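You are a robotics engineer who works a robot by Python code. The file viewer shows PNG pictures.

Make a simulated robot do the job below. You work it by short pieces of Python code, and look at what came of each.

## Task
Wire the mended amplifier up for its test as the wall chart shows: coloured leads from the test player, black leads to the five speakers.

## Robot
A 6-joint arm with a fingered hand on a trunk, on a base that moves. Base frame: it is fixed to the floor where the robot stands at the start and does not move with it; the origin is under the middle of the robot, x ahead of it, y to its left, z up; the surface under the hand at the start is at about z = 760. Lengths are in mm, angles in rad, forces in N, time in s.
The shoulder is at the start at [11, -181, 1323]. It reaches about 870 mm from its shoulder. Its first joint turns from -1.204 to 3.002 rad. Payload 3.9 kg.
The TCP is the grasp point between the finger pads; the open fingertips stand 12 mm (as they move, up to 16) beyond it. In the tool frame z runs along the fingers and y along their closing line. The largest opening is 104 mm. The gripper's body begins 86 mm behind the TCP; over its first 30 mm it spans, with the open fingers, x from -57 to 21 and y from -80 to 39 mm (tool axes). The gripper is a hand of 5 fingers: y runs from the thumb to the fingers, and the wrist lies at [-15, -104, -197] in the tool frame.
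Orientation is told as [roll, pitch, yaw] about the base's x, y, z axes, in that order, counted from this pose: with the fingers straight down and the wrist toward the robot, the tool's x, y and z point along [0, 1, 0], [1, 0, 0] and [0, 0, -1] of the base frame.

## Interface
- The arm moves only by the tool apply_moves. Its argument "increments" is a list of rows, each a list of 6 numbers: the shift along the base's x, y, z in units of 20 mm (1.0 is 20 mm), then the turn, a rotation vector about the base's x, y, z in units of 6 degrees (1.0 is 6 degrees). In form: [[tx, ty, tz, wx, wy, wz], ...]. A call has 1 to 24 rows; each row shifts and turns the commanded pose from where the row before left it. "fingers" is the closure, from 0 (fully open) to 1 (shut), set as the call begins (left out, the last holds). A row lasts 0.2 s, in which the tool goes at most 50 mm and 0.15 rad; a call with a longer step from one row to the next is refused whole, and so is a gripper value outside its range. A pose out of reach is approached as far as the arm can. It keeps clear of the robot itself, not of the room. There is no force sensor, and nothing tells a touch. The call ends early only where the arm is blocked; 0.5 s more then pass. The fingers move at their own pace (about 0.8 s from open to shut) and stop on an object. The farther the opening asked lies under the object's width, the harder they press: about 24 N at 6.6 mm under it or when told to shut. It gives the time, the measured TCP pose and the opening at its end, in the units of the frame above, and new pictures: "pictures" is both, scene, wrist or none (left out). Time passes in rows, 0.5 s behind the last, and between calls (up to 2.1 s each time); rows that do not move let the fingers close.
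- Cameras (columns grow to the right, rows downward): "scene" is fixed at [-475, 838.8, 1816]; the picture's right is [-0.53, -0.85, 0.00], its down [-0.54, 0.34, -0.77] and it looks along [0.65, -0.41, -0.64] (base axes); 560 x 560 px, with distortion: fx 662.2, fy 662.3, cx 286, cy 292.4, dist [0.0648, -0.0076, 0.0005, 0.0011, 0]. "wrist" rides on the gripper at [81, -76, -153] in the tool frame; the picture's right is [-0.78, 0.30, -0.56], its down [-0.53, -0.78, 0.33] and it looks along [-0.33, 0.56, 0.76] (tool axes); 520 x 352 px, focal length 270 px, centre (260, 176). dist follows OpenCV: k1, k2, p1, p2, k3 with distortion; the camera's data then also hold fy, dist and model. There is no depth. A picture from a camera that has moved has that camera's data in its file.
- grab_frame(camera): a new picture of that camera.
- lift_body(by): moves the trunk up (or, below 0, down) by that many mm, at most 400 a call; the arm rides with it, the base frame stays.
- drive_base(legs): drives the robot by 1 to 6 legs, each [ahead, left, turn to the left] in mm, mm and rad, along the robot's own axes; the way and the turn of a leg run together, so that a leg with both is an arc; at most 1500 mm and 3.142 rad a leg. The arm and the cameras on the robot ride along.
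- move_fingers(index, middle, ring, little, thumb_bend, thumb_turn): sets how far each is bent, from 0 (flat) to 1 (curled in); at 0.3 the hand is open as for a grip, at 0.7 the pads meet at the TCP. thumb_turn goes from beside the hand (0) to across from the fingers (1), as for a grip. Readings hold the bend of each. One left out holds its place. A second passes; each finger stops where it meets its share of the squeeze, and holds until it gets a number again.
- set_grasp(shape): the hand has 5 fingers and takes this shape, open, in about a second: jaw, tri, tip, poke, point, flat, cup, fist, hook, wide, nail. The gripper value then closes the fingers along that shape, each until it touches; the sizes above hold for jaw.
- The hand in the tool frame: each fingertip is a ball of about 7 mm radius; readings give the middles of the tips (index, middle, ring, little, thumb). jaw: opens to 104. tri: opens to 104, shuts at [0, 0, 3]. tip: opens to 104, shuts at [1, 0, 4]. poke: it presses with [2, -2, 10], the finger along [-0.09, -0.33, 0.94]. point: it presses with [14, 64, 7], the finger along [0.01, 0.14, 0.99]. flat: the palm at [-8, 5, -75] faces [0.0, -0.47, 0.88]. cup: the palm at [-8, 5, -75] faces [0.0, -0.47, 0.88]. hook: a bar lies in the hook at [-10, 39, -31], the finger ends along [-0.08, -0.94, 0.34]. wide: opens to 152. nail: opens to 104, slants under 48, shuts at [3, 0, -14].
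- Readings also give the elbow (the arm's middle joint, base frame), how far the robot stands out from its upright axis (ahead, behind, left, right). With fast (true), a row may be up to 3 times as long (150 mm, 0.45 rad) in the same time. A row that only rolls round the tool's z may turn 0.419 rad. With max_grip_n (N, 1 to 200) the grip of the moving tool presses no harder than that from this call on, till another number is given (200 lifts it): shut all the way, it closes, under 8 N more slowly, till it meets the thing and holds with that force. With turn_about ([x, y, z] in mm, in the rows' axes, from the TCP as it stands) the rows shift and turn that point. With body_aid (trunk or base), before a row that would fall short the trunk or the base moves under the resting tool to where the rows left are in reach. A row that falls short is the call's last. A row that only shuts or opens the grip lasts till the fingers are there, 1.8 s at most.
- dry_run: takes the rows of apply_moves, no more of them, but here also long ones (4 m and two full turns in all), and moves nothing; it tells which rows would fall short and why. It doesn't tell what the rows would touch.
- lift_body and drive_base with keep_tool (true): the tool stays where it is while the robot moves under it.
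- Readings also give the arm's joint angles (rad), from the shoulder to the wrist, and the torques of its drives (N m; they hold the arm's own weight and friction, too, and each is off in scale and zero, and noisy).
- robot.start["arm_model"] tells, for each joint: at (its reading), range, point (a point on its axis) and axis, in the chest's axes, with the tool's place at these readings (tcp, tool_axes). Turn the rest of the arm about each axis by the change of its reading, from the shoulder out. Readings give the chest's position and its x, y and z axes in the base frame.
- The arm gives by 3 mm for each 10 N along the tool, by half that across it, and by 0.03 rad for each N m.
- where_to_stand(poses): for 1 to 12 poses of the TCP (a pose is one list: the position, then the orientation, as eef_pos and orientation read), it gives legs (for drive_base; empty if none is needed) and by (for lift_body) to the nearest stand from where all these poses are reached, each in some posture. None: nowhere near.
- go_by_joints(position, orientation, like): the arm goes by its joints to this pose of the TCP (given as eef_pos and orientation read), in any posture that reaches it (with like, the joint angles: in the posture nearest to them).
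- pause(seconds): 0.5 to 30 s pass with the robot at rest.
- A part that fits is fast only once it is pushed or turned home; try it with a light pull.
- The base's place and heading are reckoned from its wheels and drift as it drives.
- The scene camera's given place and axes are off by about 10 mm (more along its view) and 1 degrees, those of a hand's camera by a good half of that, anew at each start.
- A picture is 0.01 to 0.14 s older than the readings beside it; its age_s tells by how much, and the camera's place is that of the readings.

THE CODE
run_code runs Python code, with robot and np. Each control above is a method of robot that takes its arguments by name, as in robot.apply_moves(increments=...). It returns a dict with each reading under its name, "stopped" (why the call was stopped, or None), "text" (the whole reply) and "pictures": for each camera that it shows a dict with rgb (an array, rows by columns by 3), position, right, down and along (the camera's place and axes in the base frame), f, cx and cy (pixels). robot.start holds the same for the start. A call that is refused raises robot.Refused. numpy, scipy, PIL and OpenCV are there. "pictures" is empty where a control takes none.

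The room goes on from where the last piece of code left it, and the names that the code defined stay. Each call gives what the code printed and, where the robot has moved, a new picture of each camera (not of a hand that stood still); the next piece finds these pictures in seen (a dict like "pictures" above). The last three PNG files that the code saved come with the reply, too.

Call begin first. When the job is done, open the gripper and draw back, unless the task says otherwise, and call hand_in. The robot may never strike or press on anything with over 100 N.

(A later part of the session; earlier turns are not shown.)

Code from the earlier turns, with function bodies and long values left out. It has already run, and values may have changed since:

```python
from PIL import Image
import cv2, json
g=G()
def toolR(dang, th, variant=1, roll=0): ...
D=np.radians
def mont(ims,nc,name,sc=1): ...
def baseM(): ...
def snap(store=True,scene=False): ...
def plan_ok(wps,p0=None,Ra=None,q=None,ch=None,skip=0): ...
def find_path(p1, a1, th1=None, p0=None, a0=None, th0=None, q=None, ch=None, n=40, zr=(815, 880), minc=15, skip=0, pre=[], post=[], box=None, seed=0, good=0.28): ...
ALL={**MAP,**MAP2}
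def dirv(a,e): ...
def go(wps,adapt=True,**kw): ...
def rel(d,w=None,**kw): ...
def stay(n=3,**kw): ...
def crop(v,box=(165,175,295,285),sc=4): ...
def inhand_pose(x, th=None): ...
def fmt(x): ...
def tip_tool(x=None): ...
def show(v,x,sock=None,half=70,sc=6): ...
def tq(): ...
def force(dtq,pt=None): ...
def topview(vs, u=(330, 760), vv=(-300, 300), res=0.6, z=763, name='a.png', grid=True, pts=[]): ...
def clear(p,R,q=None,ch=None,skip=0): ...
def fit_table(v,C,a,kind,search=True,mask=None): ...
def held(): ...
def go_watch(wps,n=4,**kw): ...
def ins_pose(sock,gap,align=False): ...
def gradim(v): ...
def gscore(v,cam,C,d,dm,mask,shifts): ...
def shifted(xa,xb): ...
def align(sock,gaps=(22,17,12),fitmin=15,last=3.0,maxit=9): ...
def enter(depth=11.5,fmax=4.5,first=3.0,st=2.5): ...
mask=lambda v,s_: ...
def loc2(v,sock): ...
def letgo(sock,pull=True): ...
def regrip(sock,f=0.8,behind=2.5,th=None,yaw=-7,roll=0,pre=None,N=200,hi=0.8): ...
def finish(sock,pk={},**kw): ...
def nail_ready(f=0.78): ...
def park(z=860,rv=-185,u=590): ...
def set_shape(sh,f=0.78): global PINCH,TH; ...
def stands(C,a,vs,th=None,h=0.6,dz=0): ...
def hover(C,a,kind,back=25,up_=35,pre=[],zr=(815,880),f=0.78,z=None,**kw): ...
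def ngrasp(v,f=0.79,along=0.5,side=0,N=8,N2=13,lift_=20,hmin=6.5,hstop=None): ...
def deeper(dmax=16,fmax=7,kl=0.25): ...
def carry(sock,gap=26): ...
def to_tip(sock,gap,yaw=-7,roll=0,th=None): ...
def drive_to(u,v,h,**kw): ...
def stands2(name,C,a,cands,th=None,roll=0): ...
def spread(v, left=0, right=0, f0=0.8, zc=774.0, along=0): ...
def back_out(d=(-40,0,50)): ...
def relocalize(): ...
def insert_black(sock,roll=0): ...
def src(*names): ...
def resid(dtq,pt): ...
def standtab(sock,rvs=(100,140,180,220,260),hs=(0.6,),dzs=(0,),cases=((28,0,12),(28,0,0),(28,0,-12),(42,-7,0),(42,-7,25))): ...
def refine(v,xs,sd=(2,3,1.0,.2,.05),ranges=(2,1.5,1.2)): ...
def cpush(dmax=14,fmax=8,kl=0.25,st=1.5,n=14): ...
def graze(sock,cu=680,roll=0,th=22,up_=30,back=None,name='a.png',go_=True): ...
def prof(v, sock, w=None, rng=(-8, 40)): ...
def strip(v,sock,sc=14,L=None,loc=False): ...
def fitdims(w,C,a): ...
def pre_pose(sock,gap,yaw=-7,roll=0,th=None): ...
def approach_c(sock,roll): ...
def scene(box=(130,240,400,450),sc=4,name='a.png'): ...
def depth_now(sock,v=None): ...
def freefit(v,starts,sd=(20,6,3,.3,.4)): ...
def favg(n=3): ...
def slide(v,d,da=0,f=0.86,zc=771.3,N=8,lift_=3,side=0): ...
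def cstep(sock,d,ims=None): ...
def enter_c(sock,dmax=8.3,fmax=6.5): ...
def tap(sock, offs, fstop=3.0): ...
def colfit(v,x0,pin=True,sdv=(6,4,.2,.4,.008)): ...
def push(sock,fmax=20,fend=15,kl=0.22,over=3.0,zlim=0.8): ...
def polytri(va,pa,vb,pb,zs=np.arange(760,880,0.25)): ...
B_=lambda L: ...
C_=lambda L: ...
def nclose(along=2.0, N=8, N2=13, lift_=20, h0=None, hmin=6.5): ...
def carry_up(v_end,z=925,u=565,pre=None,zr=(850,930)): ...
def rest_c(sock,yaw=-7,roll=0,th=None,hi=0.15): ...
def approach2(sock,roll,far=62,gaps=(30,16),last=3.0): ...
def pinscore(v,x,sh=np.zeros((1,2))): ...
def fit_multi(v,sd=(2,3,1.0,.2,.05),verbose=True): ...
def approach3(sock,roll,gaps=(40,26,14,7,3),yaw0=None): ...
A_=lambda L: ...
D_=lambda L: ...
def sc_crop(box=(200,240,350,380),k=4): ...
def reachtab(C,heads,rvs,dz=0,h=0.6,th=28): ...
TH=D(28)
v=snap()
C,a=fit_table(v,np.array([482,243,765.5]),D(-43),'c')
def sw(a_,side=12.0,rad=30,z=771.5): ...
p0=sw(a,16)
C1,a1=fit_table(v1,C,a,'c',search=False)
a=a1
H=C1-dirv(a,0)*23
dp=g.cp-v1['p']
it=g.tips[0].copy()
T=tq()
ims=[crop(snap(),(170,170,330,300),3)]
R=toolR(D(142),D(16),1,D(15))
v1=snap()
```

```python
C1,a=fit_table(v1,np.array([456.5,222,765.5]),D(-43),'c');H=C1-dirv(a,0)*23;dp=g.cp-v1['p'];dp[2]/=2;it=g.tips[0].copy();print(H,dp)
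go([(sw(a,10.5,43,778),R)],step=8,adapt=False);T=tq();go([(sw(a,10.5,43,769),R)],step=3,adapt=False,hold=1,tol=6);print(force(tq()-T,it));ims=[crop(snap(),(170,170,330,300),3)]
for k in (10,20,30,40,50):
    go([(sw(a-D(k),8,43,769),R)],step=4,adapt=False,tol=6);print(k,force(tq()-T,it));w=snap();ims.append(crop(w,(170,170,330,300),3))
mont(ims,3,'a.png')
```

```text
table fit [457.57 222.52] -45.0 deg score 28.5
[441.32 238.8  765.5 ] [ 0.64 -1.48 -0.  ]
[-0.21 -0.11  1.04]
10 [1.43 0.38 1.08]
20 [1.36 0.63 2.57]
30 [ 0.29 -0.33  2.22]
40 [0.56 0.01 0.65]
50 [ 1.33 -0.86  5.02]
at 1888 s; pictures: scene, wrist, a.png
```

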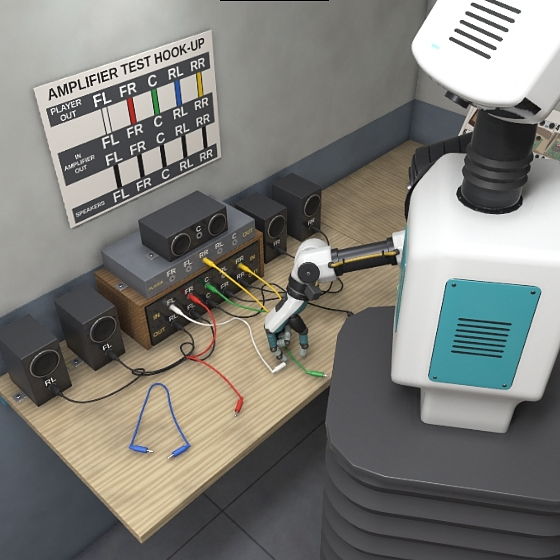

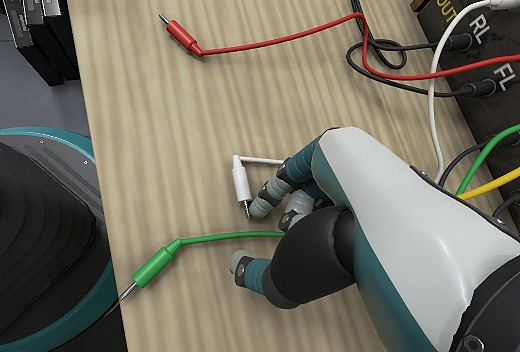

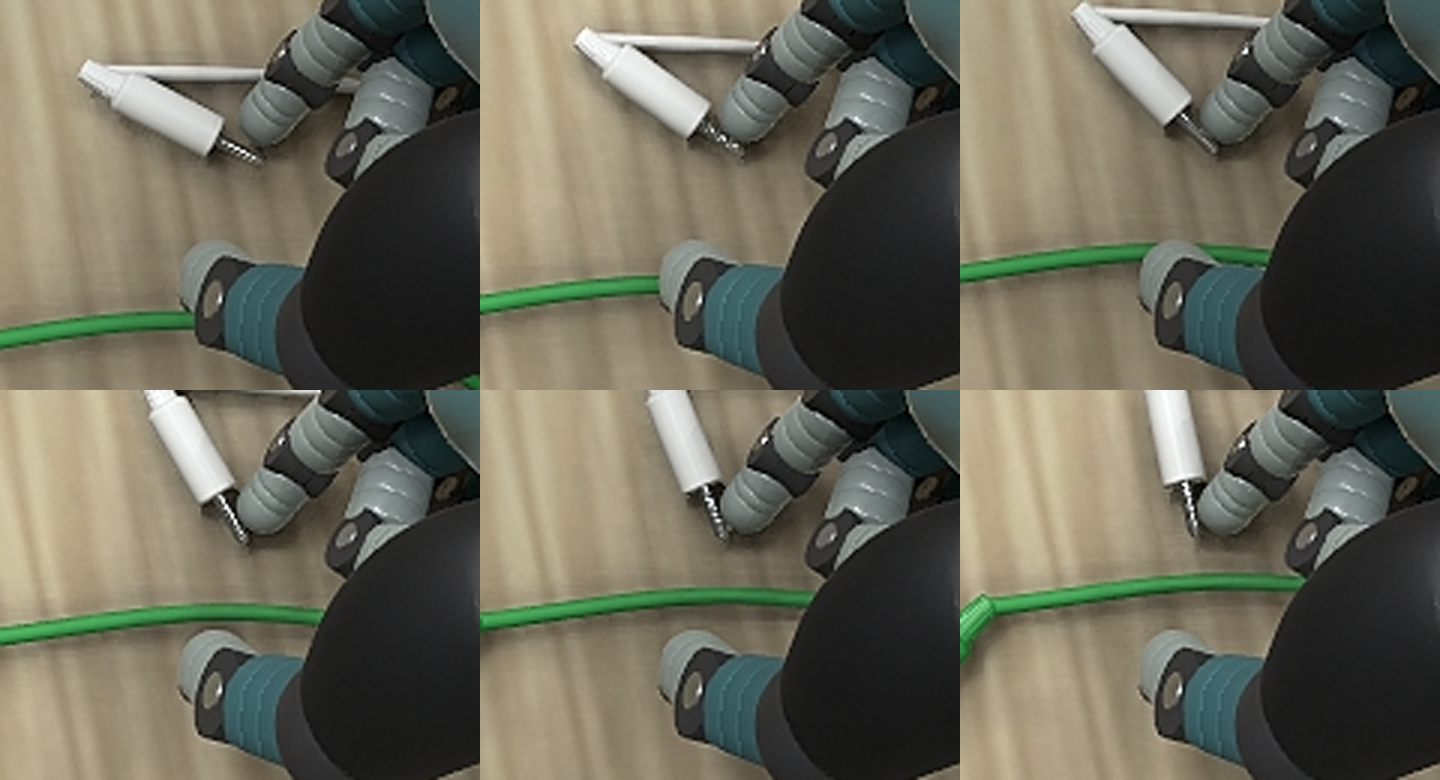

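```python
rel([0,0,2],tol=6);w=snap();C1,a=fit_table(w,H+dirv(D(-92),0)*23,D(-92),'c');H=C1-dirv(a,0)*23;dp=g.cp-w['p'];dp[2]/=2;print(H,dp)
rel(dirv(a+np.pi/2,0)*6,tol=6);go([(sw(a,14,30,771.5),R)],step=5,adapt=False,tol=6);T=tq();ims=[crop(snap(),(190,140,350,270),3)]
for k in (12,24,36,48,60):
    go([(sw(a-D(k),11,30,771.5),R)],step=4,adapt=False,tol=6);print(k,force(tq()-T,it));w=snap();ims.append(crop(w,(190,140,350,270),3))
mont(ims,3,'a.png')
```

```text
table fit [440.23 216.04] -94.1 deg score 26.5
[441.87 238.98 765.5 ] [ 0.48 -1.39  0.54]
12 [ 0.02 -0.72  2.32]
24 [ 0.52 -0.16  1.1 ]
36 [ 0.08 -1.16  3.59]
48 [ 0.34 -0.23  0.35]
60 [ 0.63 -0.77  2.67]
at 1895 s; pictures: scene, wrist, a.png
```

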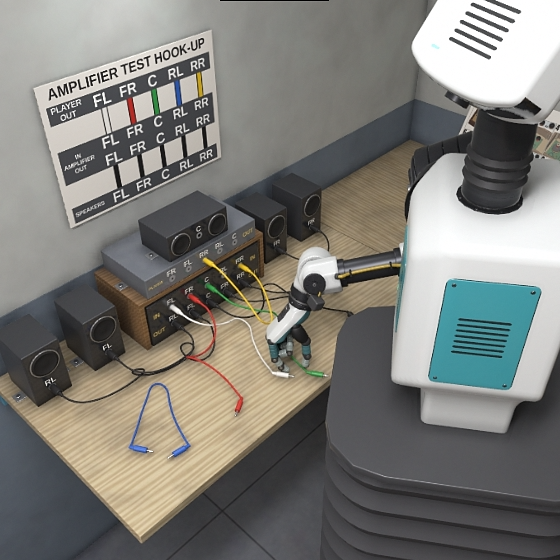

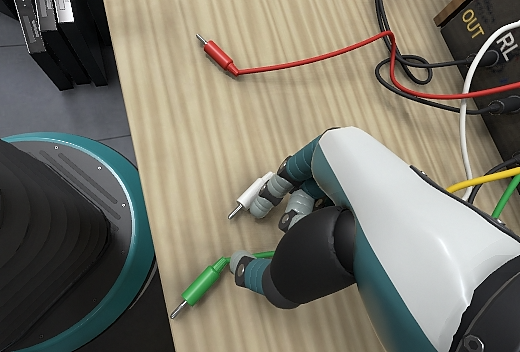

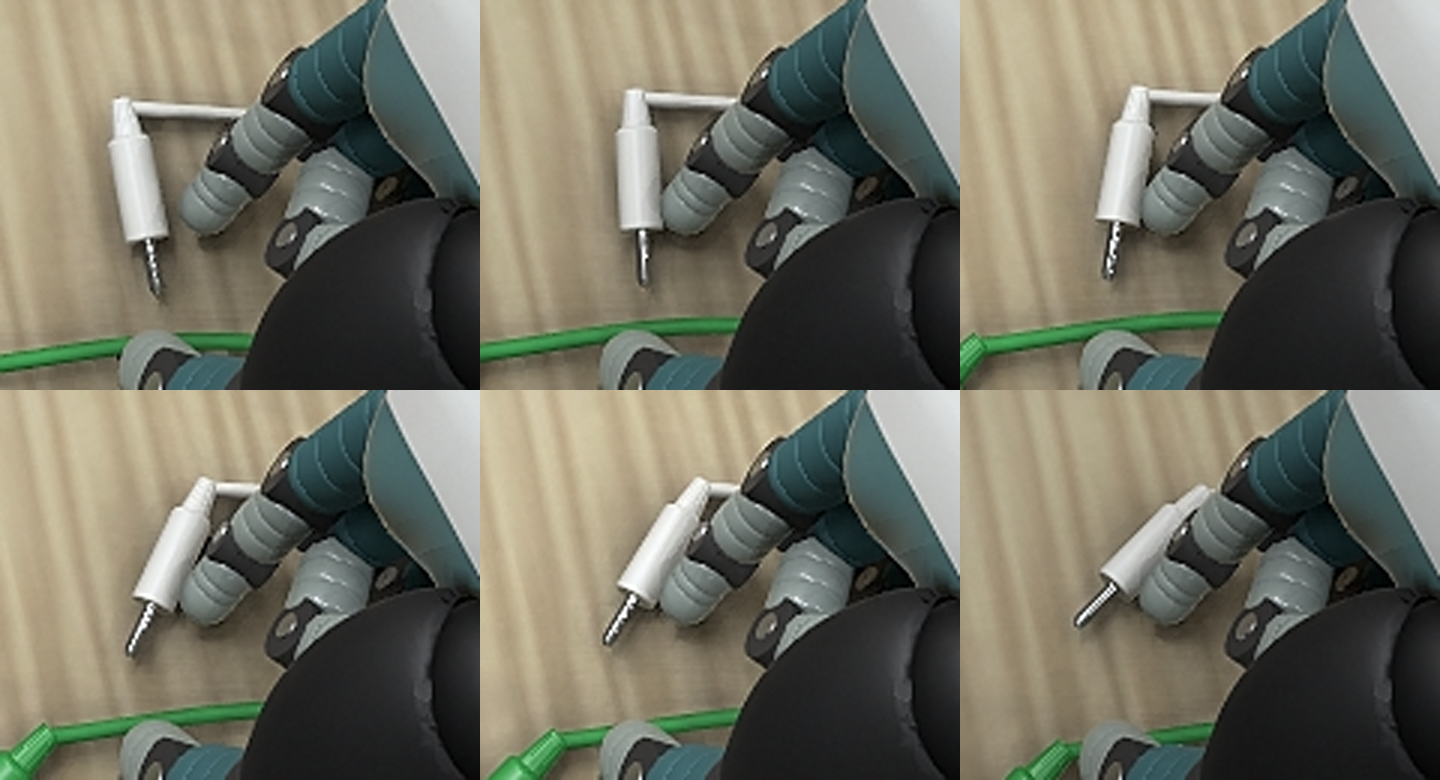

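```python
for k in (72,84,96):
    go([(sw(a-D(k),11,30,771.5),R)],step=4,adapt=False,tol=6);print(k,force(tq()-T,it))
rel(dirv(a-D(96)+np.pi/2,0)*5,tol=6);rel([0,0,45],step=10);go([(g.cp+[0,0,10],toolR(D(160),D(25)))],hold=2)
w=snap();C1,a1=fit_table(w,H+dirv(D(178),0)*23,D(178),'c');topview([w],u=(335,515),vv=(130,310),res=0.25,z=765,name='b.png')
reachtab(C1,(120,150,170,180),(60,100,140))
```

```text
72 [ 0.32 -0.93  2.8 ]
84 [ 0.41 -0.82  1.99]
96 [ 0.64 -0.9   1.83]
table fit [416.17 244.75] 194.3 deg score 35.2
rv   60  0.49  0.58  0.54  0.50
rv  100  0.51  0.68  0.63  0.54
rv  140  0.38  0.69  0.70  0.55
at 1901 s; pictures: scene, wrist, b.png
```

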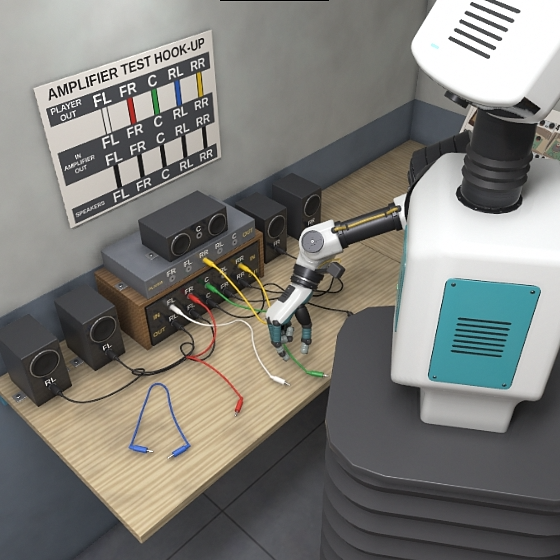

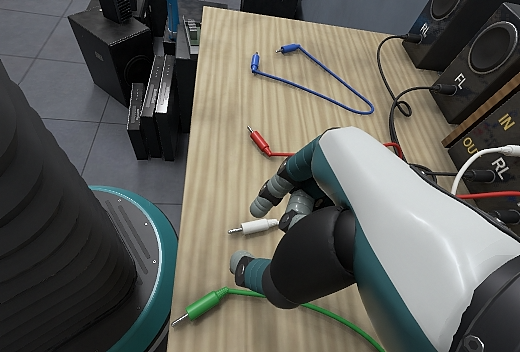

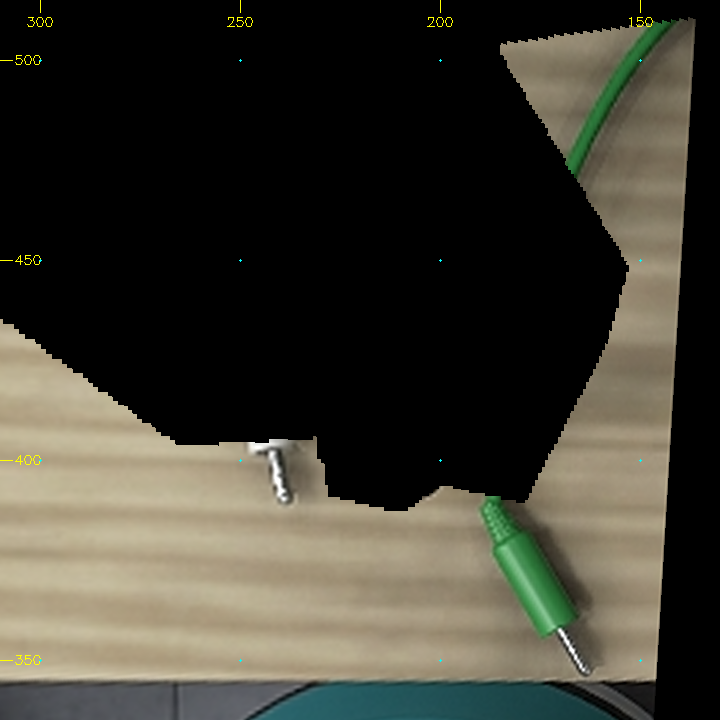

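```python
reachtab(C1,(185,194,200),(60,90,120))
set_shape('nail');v=hover(C1,a1,'c');print(g.tgt,g.q)
```

```text
rv   60  0.42  0.29  0.21
rv   90  0.45  0.31  0.22
rv  120  0.47  0.33  0.24
path q 0.27 (29.8, 60, 22) [array([418., 231., 824.]), array([436., 250., 811.]), array([436., 250., 786.])]
table fit [413.91 244.96] 193.3 deg score 51.2
(array([413.91, 244.96, 765.5 ]), np.float64(3.372903659041173), 'c') [ 0.14  0.49  0.    1.25  1.22 -1.72 -1.2 ]
at 1907 s; pictures: scene, wrist, a.png
```

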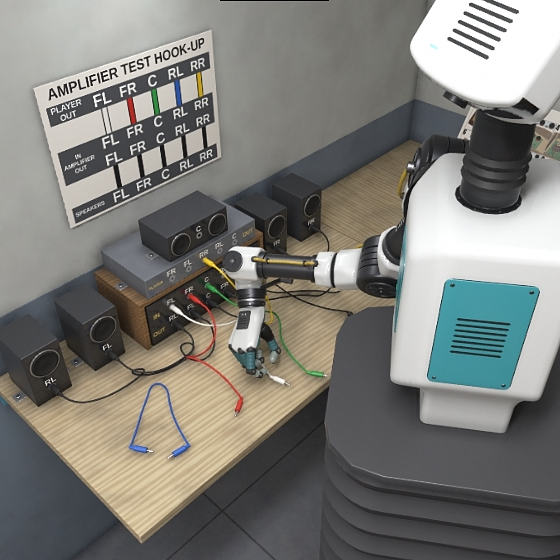

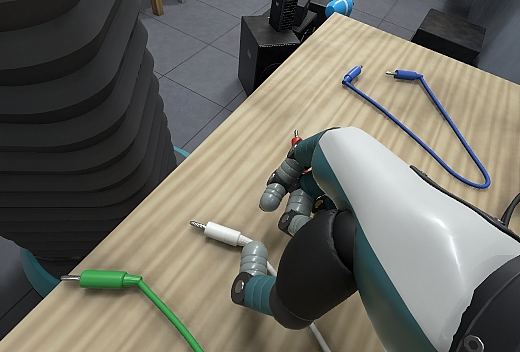

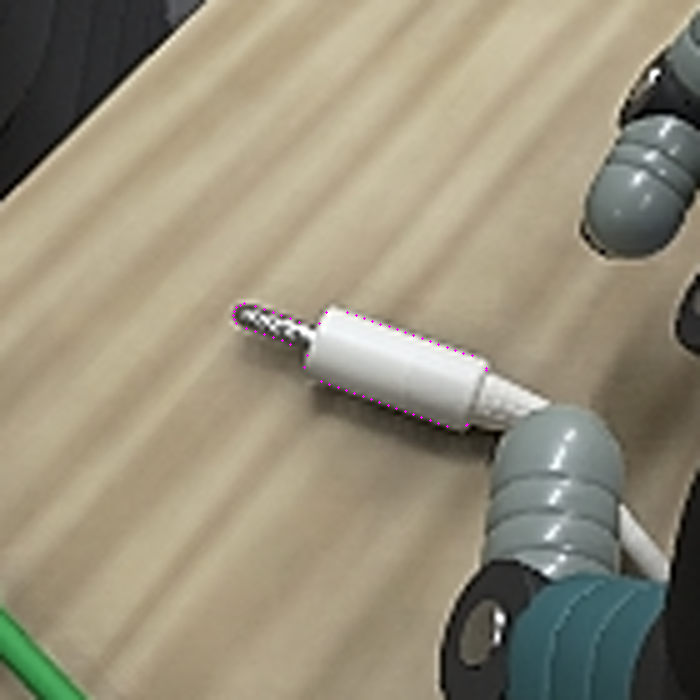

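```python
v=ngrasp(v,f=0.8,along=2);print(g.r['opening'],g.ih0)
```

```text
table fit [414.09 244.17] 193.8 deg score 32.7
 down 11.5/10.8/0.4N 10.1/8.8/0.7N 8.6/9.3/1.5N 7.4/8.6/3.5N
 shut [  4.    7.8 -14.2   3.6 -13.  -16. ]
 on bench C [-2.82  1.   11.15] yaw 0.0 pitch -0.0 pinch [-3.73  2.6  15.12]
 lifted [  4.4   7.5 -12.2   3.4 -12.4 -14.6]
multi score 30.3 C [-2.73  2.95 11.11] yaw 4.7 pitch -0.3 pin 0.61
4.5 [-2.82  1.   11.15  0.   -0.  ]
at 1915 s; pictures: scene, wrist, b.png
```

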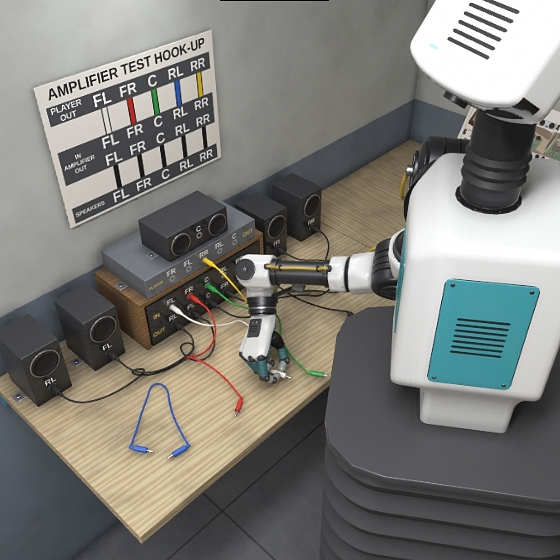

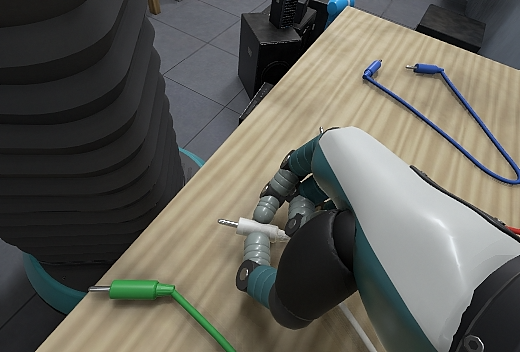

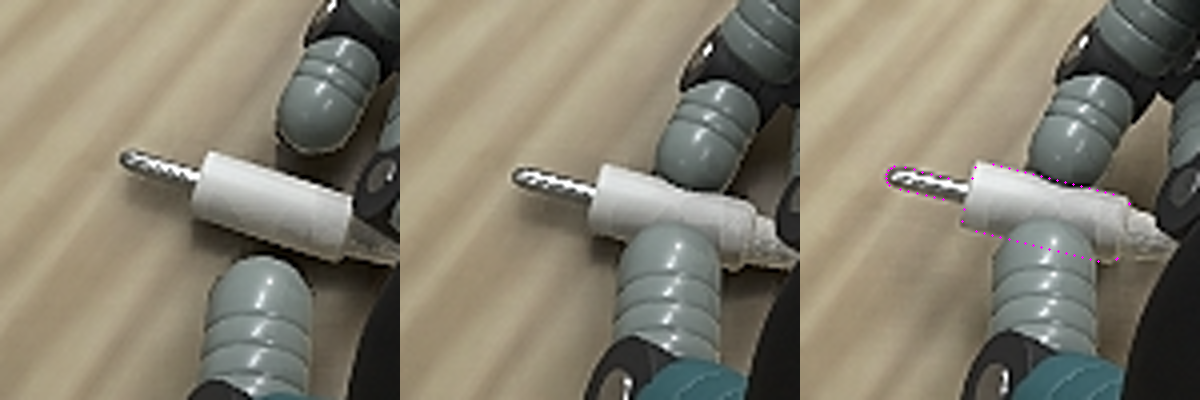

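```python
g.ih0[2]=10.5
rel([0,0,30],step=15);go([(g.cp+[10,0,10],toolR(D(170),TH))]);drive_to(15,370,0.6,keep_tool=True);held();print(g.r['opening'],baseM())
wps=find_path([560,242,930],0,pre=[(g.cp+[10,0,30],g.cR)],skip=2,minc=12,zr=(850,930),n=60)
```

```text
base [ 16.13 369.61   0.6 ] tcp [423.07 243.48 812.63]
4.5 (np.float64(16.129706191085248), np.float64(369.6144148295308), np.float64(0.6027233662665976))
path q 0.19 (74.4, 6, 5) [array([433., 243., 843.]), array([475., 243., 872.]), array([518., 242., 901.]), array([560., 242., 930.])]
at 1919 s; pictures: scene, wrist
```

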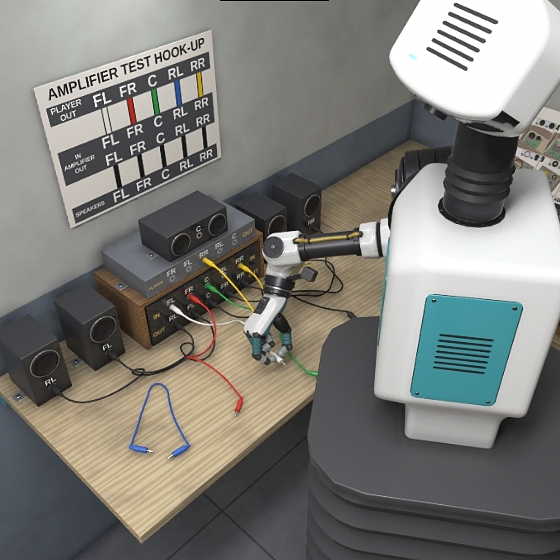

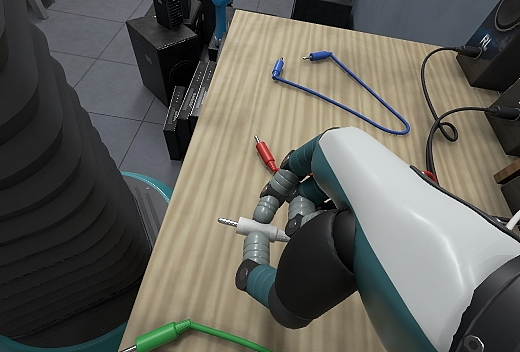

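```python
go_watch(wps);drive_to(15,422,0.6,keep_tool=True);held();print(g.r['opening'])
standtab('P_FL',rvs=(150,180,210),cases=((28,0,0),(28,0,-12),(28,0,-20),(42,-7,0),(42,-7,-12),(42,-7,25)))
for r_ in (0,-10,-15,-20):
    g.roll=D(r_);p,R=ins_pose('P_FL',-9,True);print(r_,clear(p,R,None,None,2))
```

```text
[441. 243. 849.] 159 [  4.4   7.5 -12.2   3.4 -12.4 -14.6] 4.5
    [458. 243. 859.] 136 [  4.4   7.5 -12.2   3.4 -12.4 -14.6] 4.5
    [476. 244. 872.] 113 [  3.9   6.8 -13.9   3.4 -12.4 -14.6] 3.6
    [491. 244. 883.] 91 [  3.9   6.8 -13.9   3.4 -12.4 -14.6] 3.4
    [507. 243. 896.] 68 [  3.9   6.8 -13.9   3.4 -12.4 -14.6] 3.4
    [526. 243. 907.] 45 [  3.9   6.8 -13.9   3.4 -12.4 -14.6] 3.4
    [543. 241. 918.] 23 [  3.9   6.8 -13.9   3.4 -12.4 -14.6] 3.4
    [560. 242. 930.] -0 [  3.9   6.8 -13.9   3.4 -12.4 -14.6] 3.4
base [ 17.03 421.44   0.61] tcp [560.18 242.05 930.33]
4.3
P_FL h 0.6 dz 0 rv 150  0.31  0.25  0.22  0.25  0.20  0.28
P_FL h 0.6 dz 0 rv 180  0.38  0.31  0.28  0.32  0.27  0.23
P_FL h 0.6 dz 0 rv 210  0.43  0.38  0.34  0.40  0.33  0.17
0 (2.5, 2, 22)
-10 (6.0, 50, 1)
-15 (6.0, 50, 1)
-20 (6.0, 50, 1)
at 1933 s; pictures: scene, wrist, c.png
```

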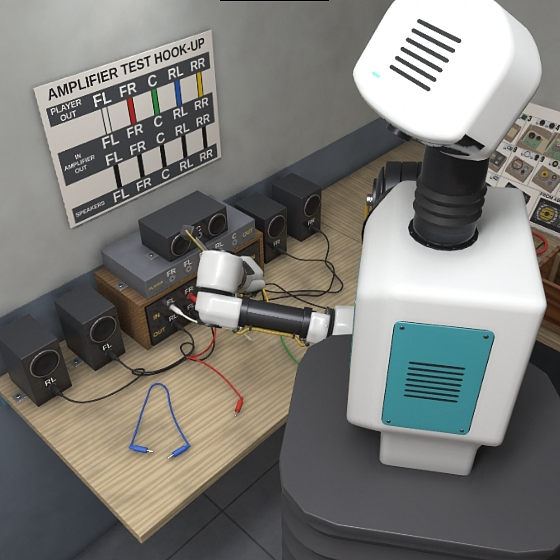

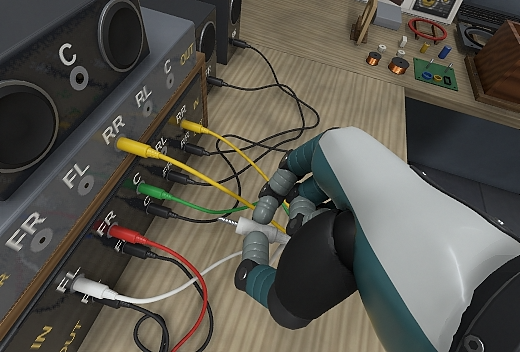

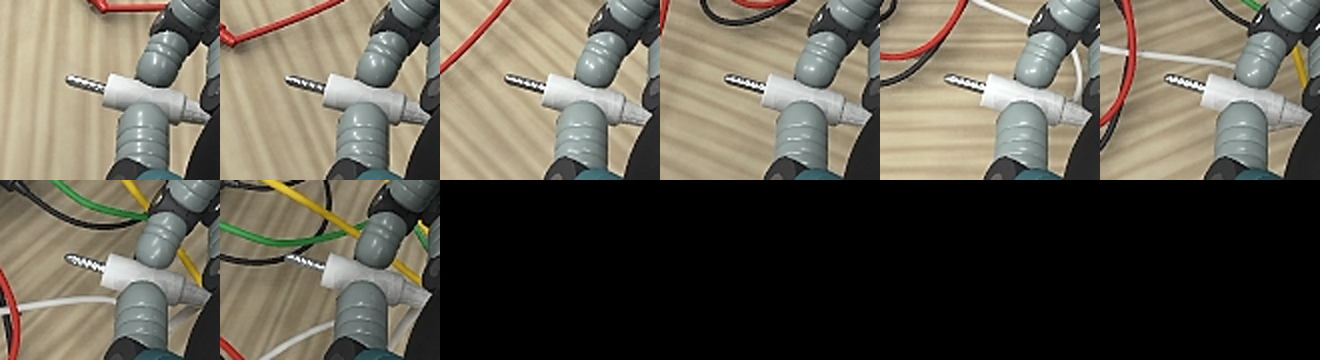

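```python
print(g.tips[[0,4]].ravel());v=relocalize();g.ih=fit_multi(v);v=approach3('P_FL',-15)
```

```text
[  4.2   7.7 -14.    3.4 -12.4 -14.6]
loc 5 rings shift [-0.71 -0.59] -0.02 deg res 0.11 view dev [-0.   -0.    0.06] vs cmd [0.24 1.02 0.16] [ 0.04 -0.11  0.05]
multi score 30.0 C [-2.63  3.51 10.44] yaw -1.8 pitch -0.3 pin 0.84
   C [-2.25  2.98 10.5 ] yaw 1.9 pitch 0.2 sc 30 rings 6 tip-sock [-53.55   3.22  -0.31] dir 3.9 -0.4
   C [-2.53  3.19 10.5 ] yaw 0.9 pitch -0.0 sc 29 rings 5 tip-sock [-40.11  -0.67  -0.76] dir -1.0 -0.2
   C [-2.54  3.17 10.47] yaw 0.7 pitch -0.2 sc 33 rings 2 tip-sock [-26.01  -0.19   0.03] dir -1.3 -0.3
   C [-2.48  3.21 10.47] yaw 0.3 pitch -0.2 sc 33 rings 0 tip-sock [-13.91  -0.16   0.03] dir -1.7 -0.2
   C [-2.33  2.97 10.5 ] yaw 1.6 pitch 0.1 sc 31 rings 0 tip-sock [-6.87  0.4   0.15] dir -0.3 -0.3
   C [-2.73  3.55 10.48] yaw -2.8 pitch -0.2 sc 29 rings 0 tip-sock [-3.52 -1.45  0.29] dir -4.7 0.5
(6.0, 50, 1) op 4.1
at 1941 s; pictures: scene, wrist, a.png
```

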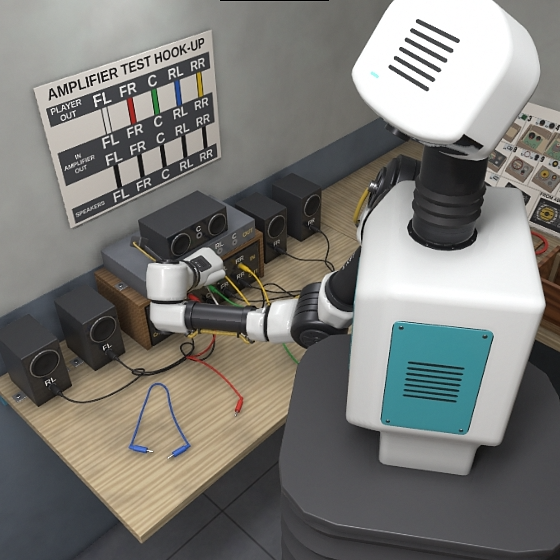

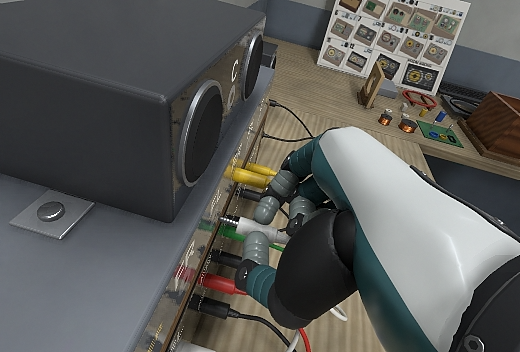

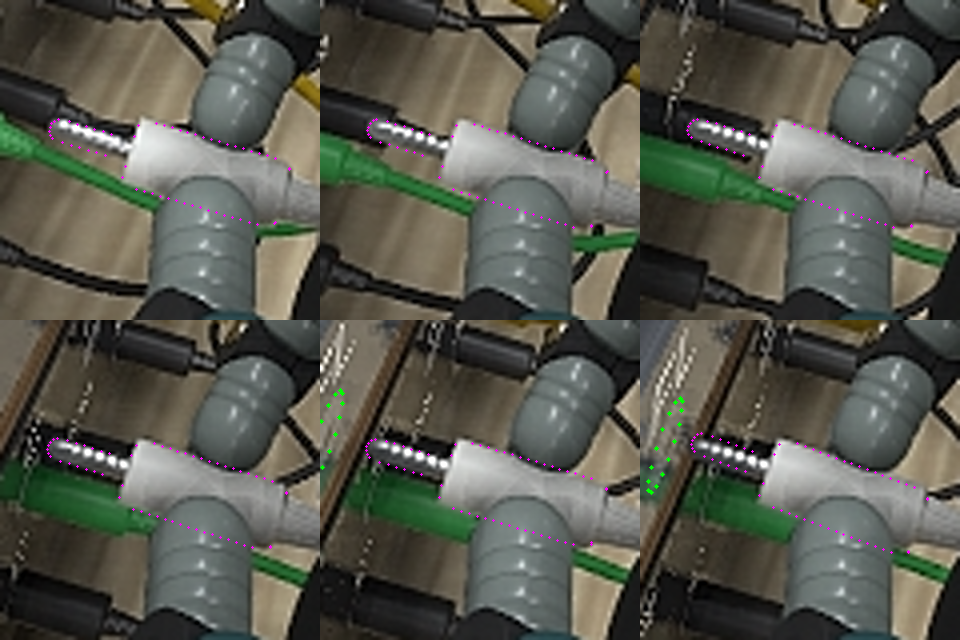

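```python
g.ih=np.array([-2.48,3.15,10.49,D(0.9),D(-0.1)]);v=snap();print(v['p']+v['R']@tip_tool()-ALL['P_FL'],v['p']-g.cp)
Image.fromarray(np.hstack([crop(v,(200,195,260,245),12),cv2.resize(show(v,g.ih,'P_FL',40,8),(600,600))])).save('a.png')
```

```text
[-3.37  0.59  0.01] [-0.45 -0.21 -0.74]
at 1941 s; pictures: a.png
```

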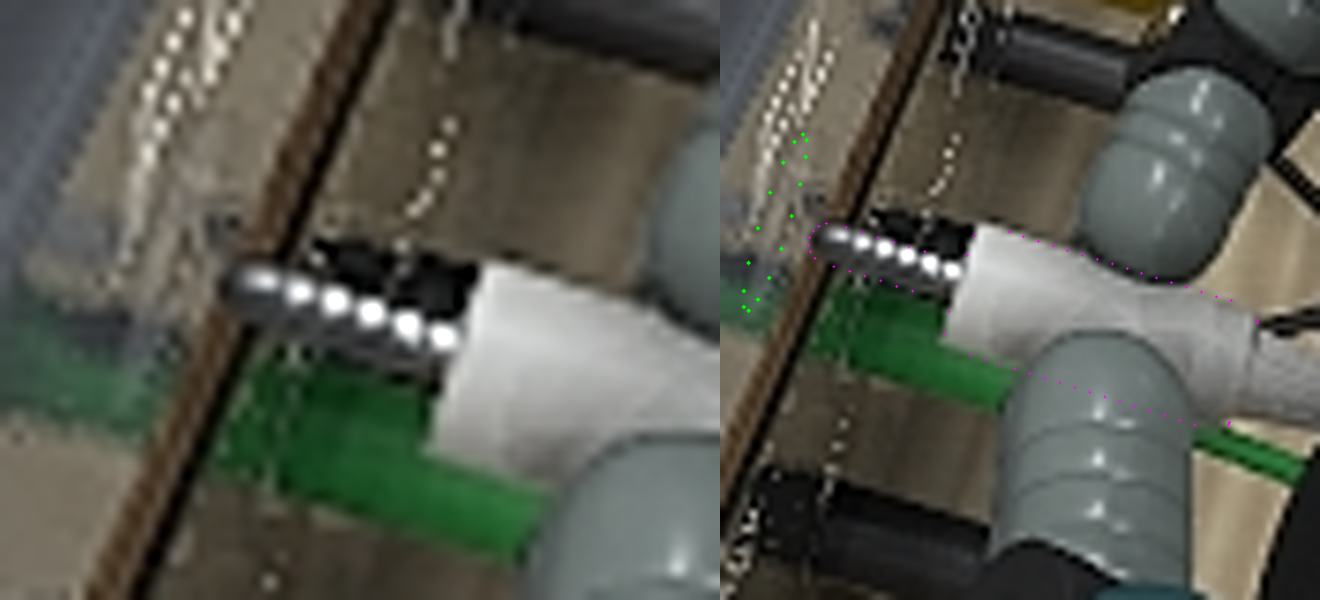

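```python
rel([0,-0.9,0.1],hold=1);g.dep=-3.2;ok=tap('P_FL',(0,-2,2,-4));print(ok)
```

```text
offset 0
[4.8 0.  0. ] dep 1.6 real 2.5 F [-0.29 -0.4  -0.29] slip 0.0 yaw 0.1 op 4.1
[1.6 0.  0. ] dep 3.2 real 2.5 F [-1.7   0.03 -0.1 ] slip -0.2 yaw 0.9 op 4.1
True
at 1944 s; pictures: scene, wrist, b.png
```

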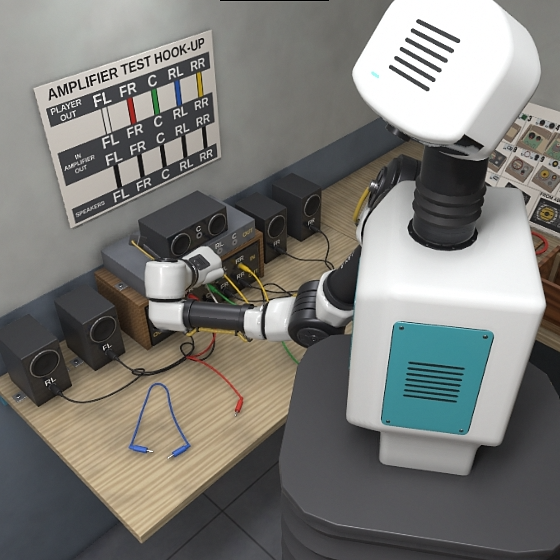

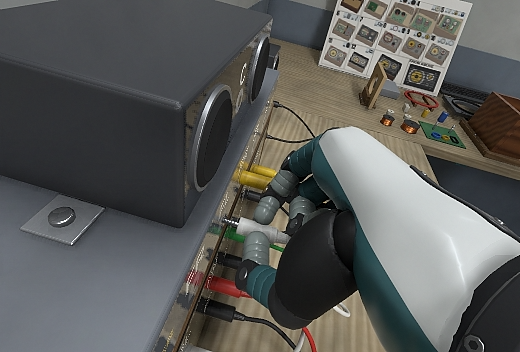

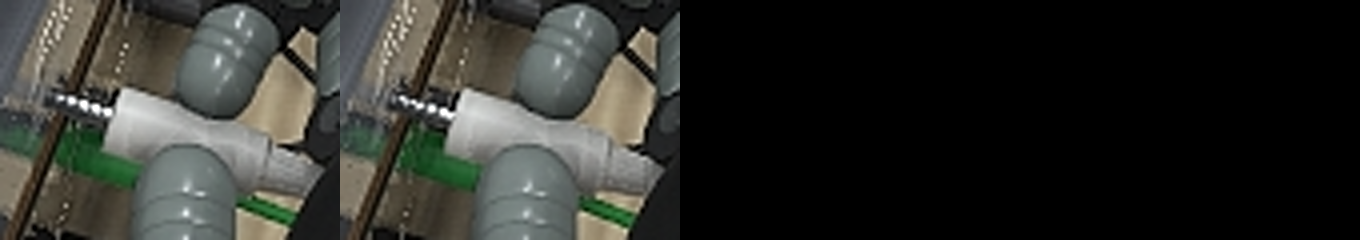

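```python
ims=[]
for i in range(2):
    f,r=cstep('P_FL',(1.4,0,0.3),ims)
    if -f[0]>4: break
mont(ims,4,'b.png')
```

```text
[1.4 0.  0.3] dep 4.6 real 3.2 F [-2.04 -0.35 -0.32] slip -0.8 yaw 1.6 op 3.7
[1.4 0.  0.3] dep 6.0 real 3.7 F [-2.08 -0.64 -0.76] slip -1.0 yaw 1.3 op 3.9
at 1946 s; pictures: scene, wrist, b.png
```

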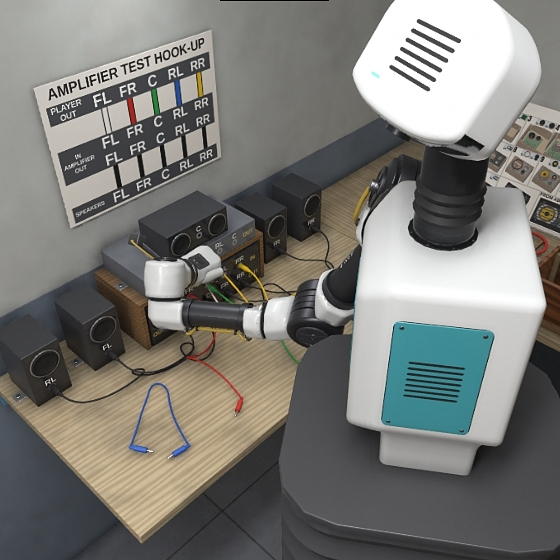

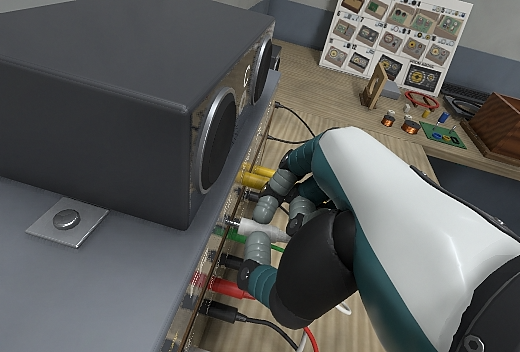

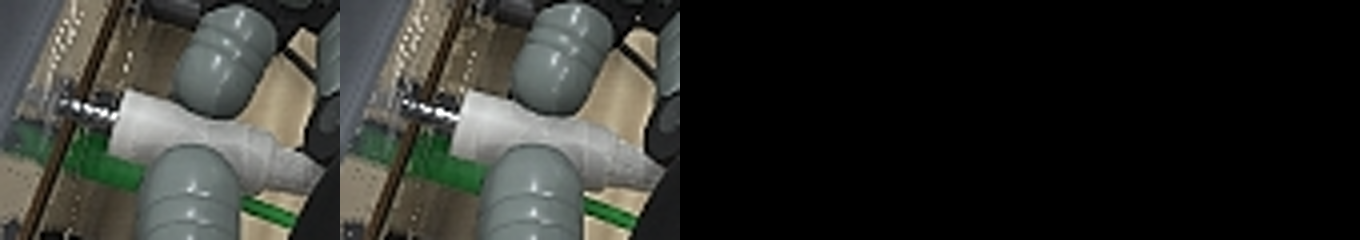

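```python
ims=[]
f,r=cstep('P_FL',(0,-0.2,1.0),ims)
f,r=cstep('P_FL',(1.3,0,0.3),ims)
mont(ims,4,'b.png');print(g.tips[[0,4]].ravel())
```

```text
[ 0.  -0.2  1. ] dep 6.0 real 4.5 F [-3.2   0.87 -0.84] slip -0.9 yaw 3.8 op 3.9
[1.3 0.  0.3] dep 7.3 real 4.3 F [-4.37  0.17 -1.01] slip -1.0 yaw 1.9 op 3.9
[  4.5   6.6 -13.3   1.4 -11.8 -15.5]
at 1948 s; pictures: scene, wrist, b.png
```

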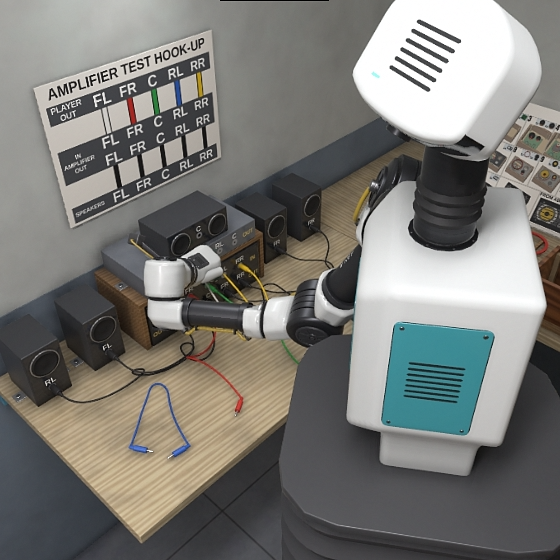

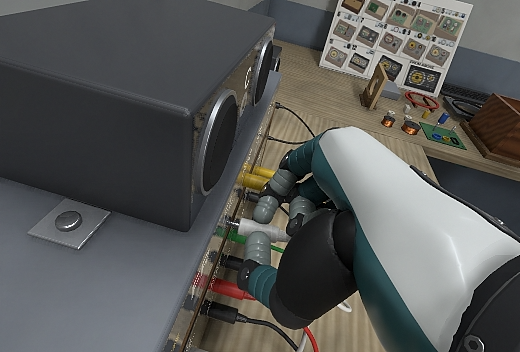

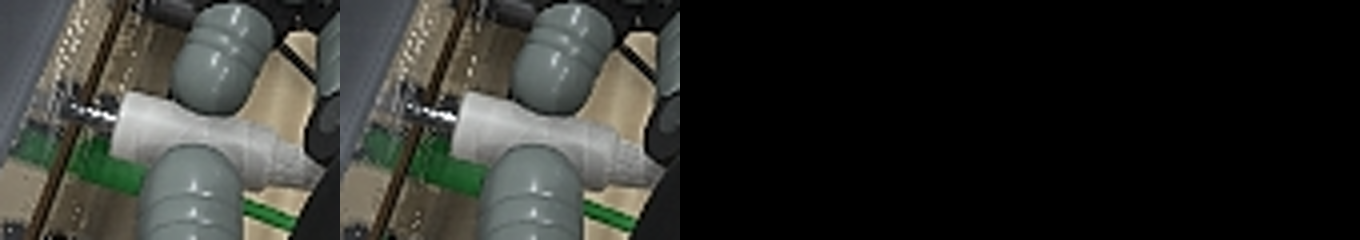

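```python
ims=[]
f,r=cstep('P_FL',(0,0,0.9),ims)
print(g.tips[[0,4]].ravel());w=snap();t,x,w=depth_now('P_FL',w);C,d=inhand_pose(x);print(t,w['p']+w['R']@C-ALL['P_FL'],w['R']@d,fmt(x),w['p']-g.cp,'pinch',w['p']+w['R']@((g.tips[0]+g.tips[4])/2)-ALL['P_FL'])
Image.fromarray(np.hstack([crop(w,(210,190,300,260),8),cv2.resize(show(w,x,'P_FL',40,8),(560,560))])).save('a.png')
```

```text
[0.  0.  0.9] dep 7.3 real 4.3 F [-3.26 -0.62 -2.12] slip -1.0 yaw 1.5 op 3.9
[  4.5   6.6 -13.3   1.4 -11.8 -15.5]
[4.29 0.72 1.91] [-22.33  -0.33   2.52] [ 1.    0.04 -0.02] C [-3.42  2.73 10.49] yaw 4.3 pitch -0.1 [-2.34 -0.13 -1.38] pinch [-23.03   0.51   6.05]
at 1949 s; pictures: scene, wrist, a.png
```

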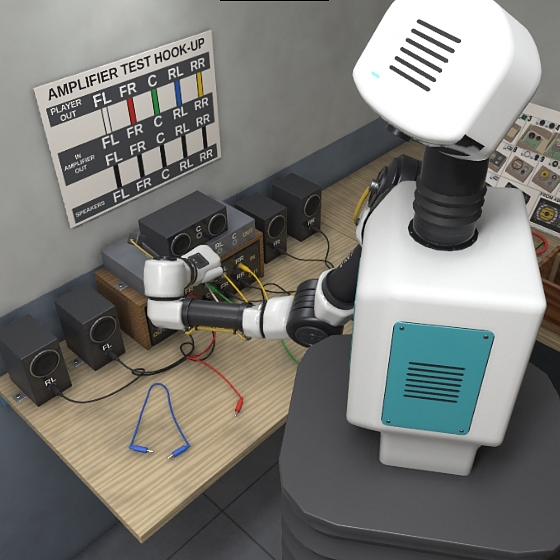

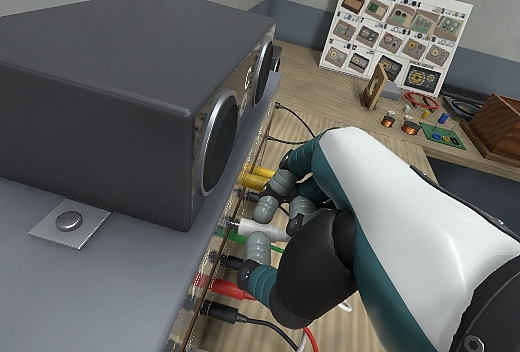

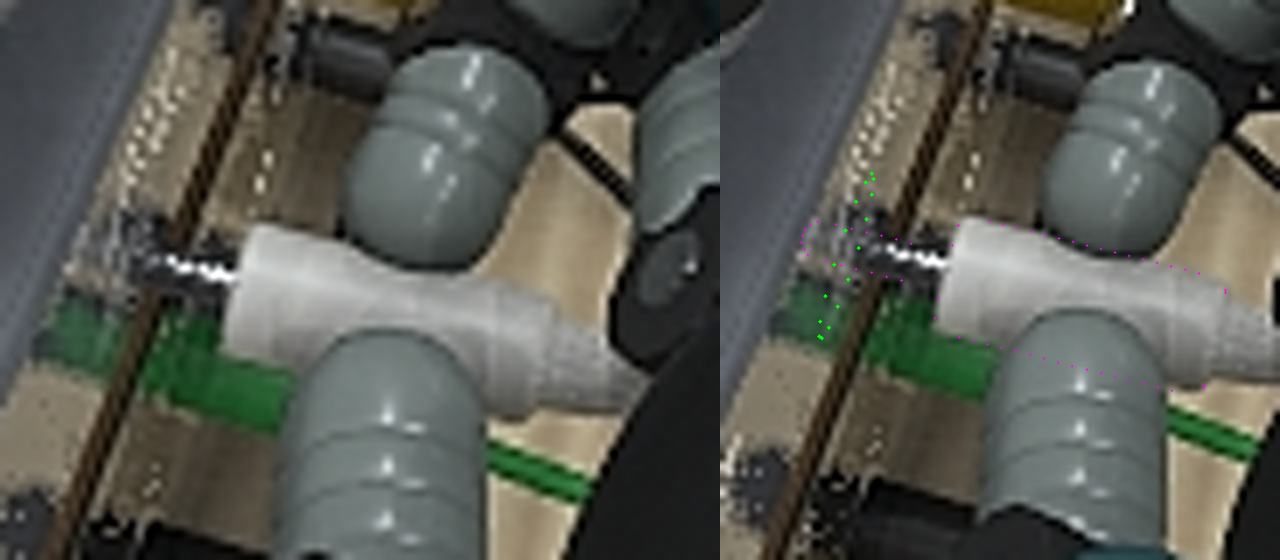

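```python
ims=[]
f,r=cstep('P_FL',(0,0.3,-1.2),ims)
f,r=cstep('P_FL',(0,0.2,-0.9),ims)
f,r=cstep('P_FL',(1.0,0,0),ims)
print(g.tips[[0,4]].ravel());mont(ims,4,'b.png')
```

```text
[ 0.   0.3 -1.2] dep 7.3 real 5.9 F [-2.62 -0.39 -1.24] slip -0.9 yaw 3.9 op 3.9
[ 0.   0.2 -0.9] dep 7.3 real 6.0 F [-2.31 -1.26 -0.59] slip -0.7 yaw 2.5 op 3.9
[1. 0. 0.] dep 8.3 real 6.3 F [-3.93 -0.11  0.36] slip -0.8 yaw -1.0 op 3.9
[  4.5   6.6 -13.3   3.3 -11.3 -14.8]
at 1951 s; pictures: scene, wrist, b.png
```

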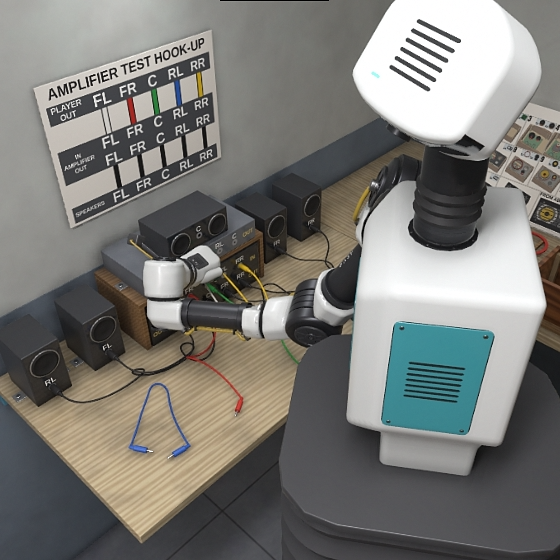

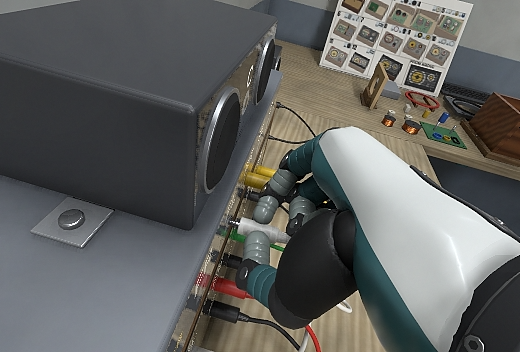

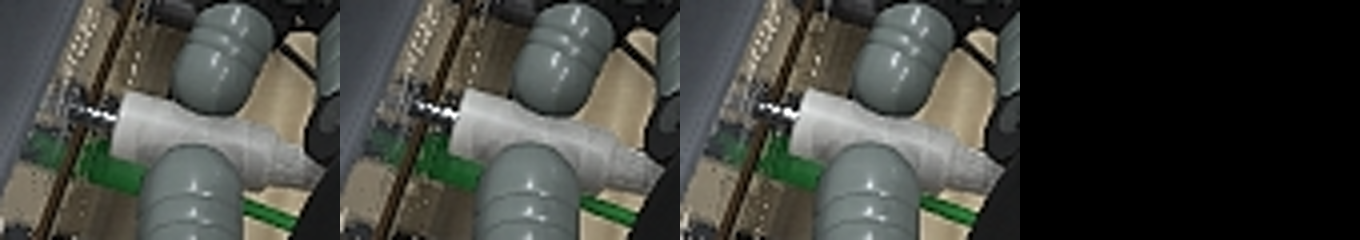

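```python
ims=[]
for d_ in [(0.6,-0.2,0.7),(0.8,0,-0.5),(0.8,0,0.5),(0.8,0,-0.4)]:
    f,r=cstep('P_FL',d_,ims)
    if r>8 or -f[0]>5.5: break
print(g.tips[[0,4]].ravel());mont(ims,4,'b.png')
```

```text
[ 0.6 -0.2  0.7] dep 8.9 real 6.8 F [-3.09 -0.17 -0.46] slip -0.7 yaw 2.6 op 3.9
[ 0.8  0.  -0.5] dep 9.7 real 7.7 F [-4.43  0.74 -0.4 ] slip -0.8 yaw 2.2 op 3.9
[0.8 0.  0.5] dep 10.5 real 7.7 F [-5.95  0.61 -0.94] slip -0.9 yaw 3.2 op 3.9
[  4.5   6.6 -13.3   3.3 -11.3 -14.8]
at 1953 s; pictures: scene, wrist, b.png
```

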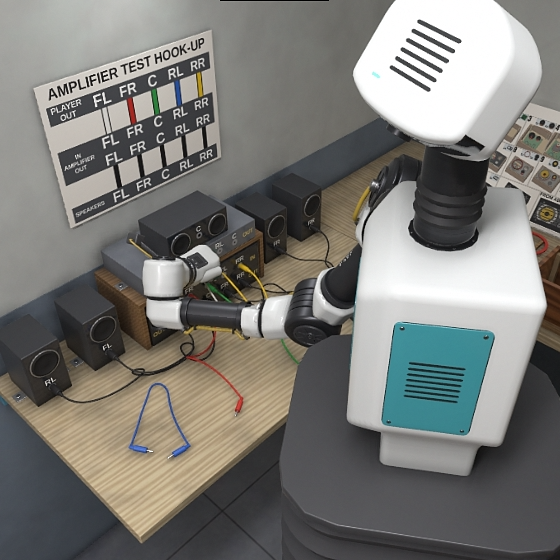

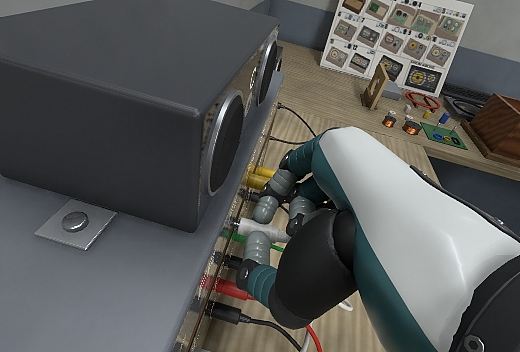

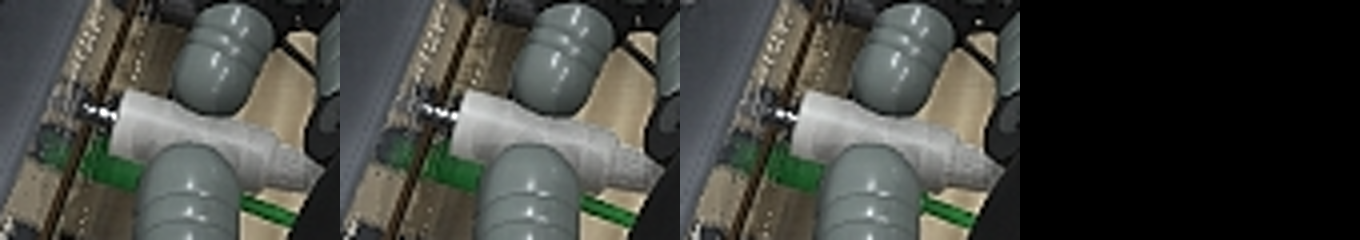

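```python
x=rest_c('P_FL')
```

```text
gap 5.9 yaw -0.4 pitch -0.1 [0.   0.13 0.1 ] score 76 next best 70 at 4.2
 before closing, error [-1.   -0.56 -0.45]
 regrip sep 19.0 [ 2.7  9.2  4.2  0.  -9.8  1.7] [-0.15 -1.66 -1.11]
  push adv:moved/F 4:0.2/4N 6:1.5/8N 10:3.5/11N 12:6.2/9N 14:8.2/9N 16:8.5/12N 18:9.2/17N lat [0.77 0.35] F [-17.46   3.08   1.69] [ 1.6  9.8  3.7 -1.4 -9.7  2.1]
  pull [ 2.19 -0.12 -3.46]
 rings 4 res 0.08 dev [ 0.08 -0.11 -0.24]
gap -0.5 yaw -0.3 pitch 0.1 [-0.   -0.02 -0.04] score 34 next best 29 at 3.7
 GAP P_FL -0.44 [-0.32  0.12] [-0. -0. -0.]
DONE P_FL
at 1982 s; pictures: scene, wrist, c.png
```

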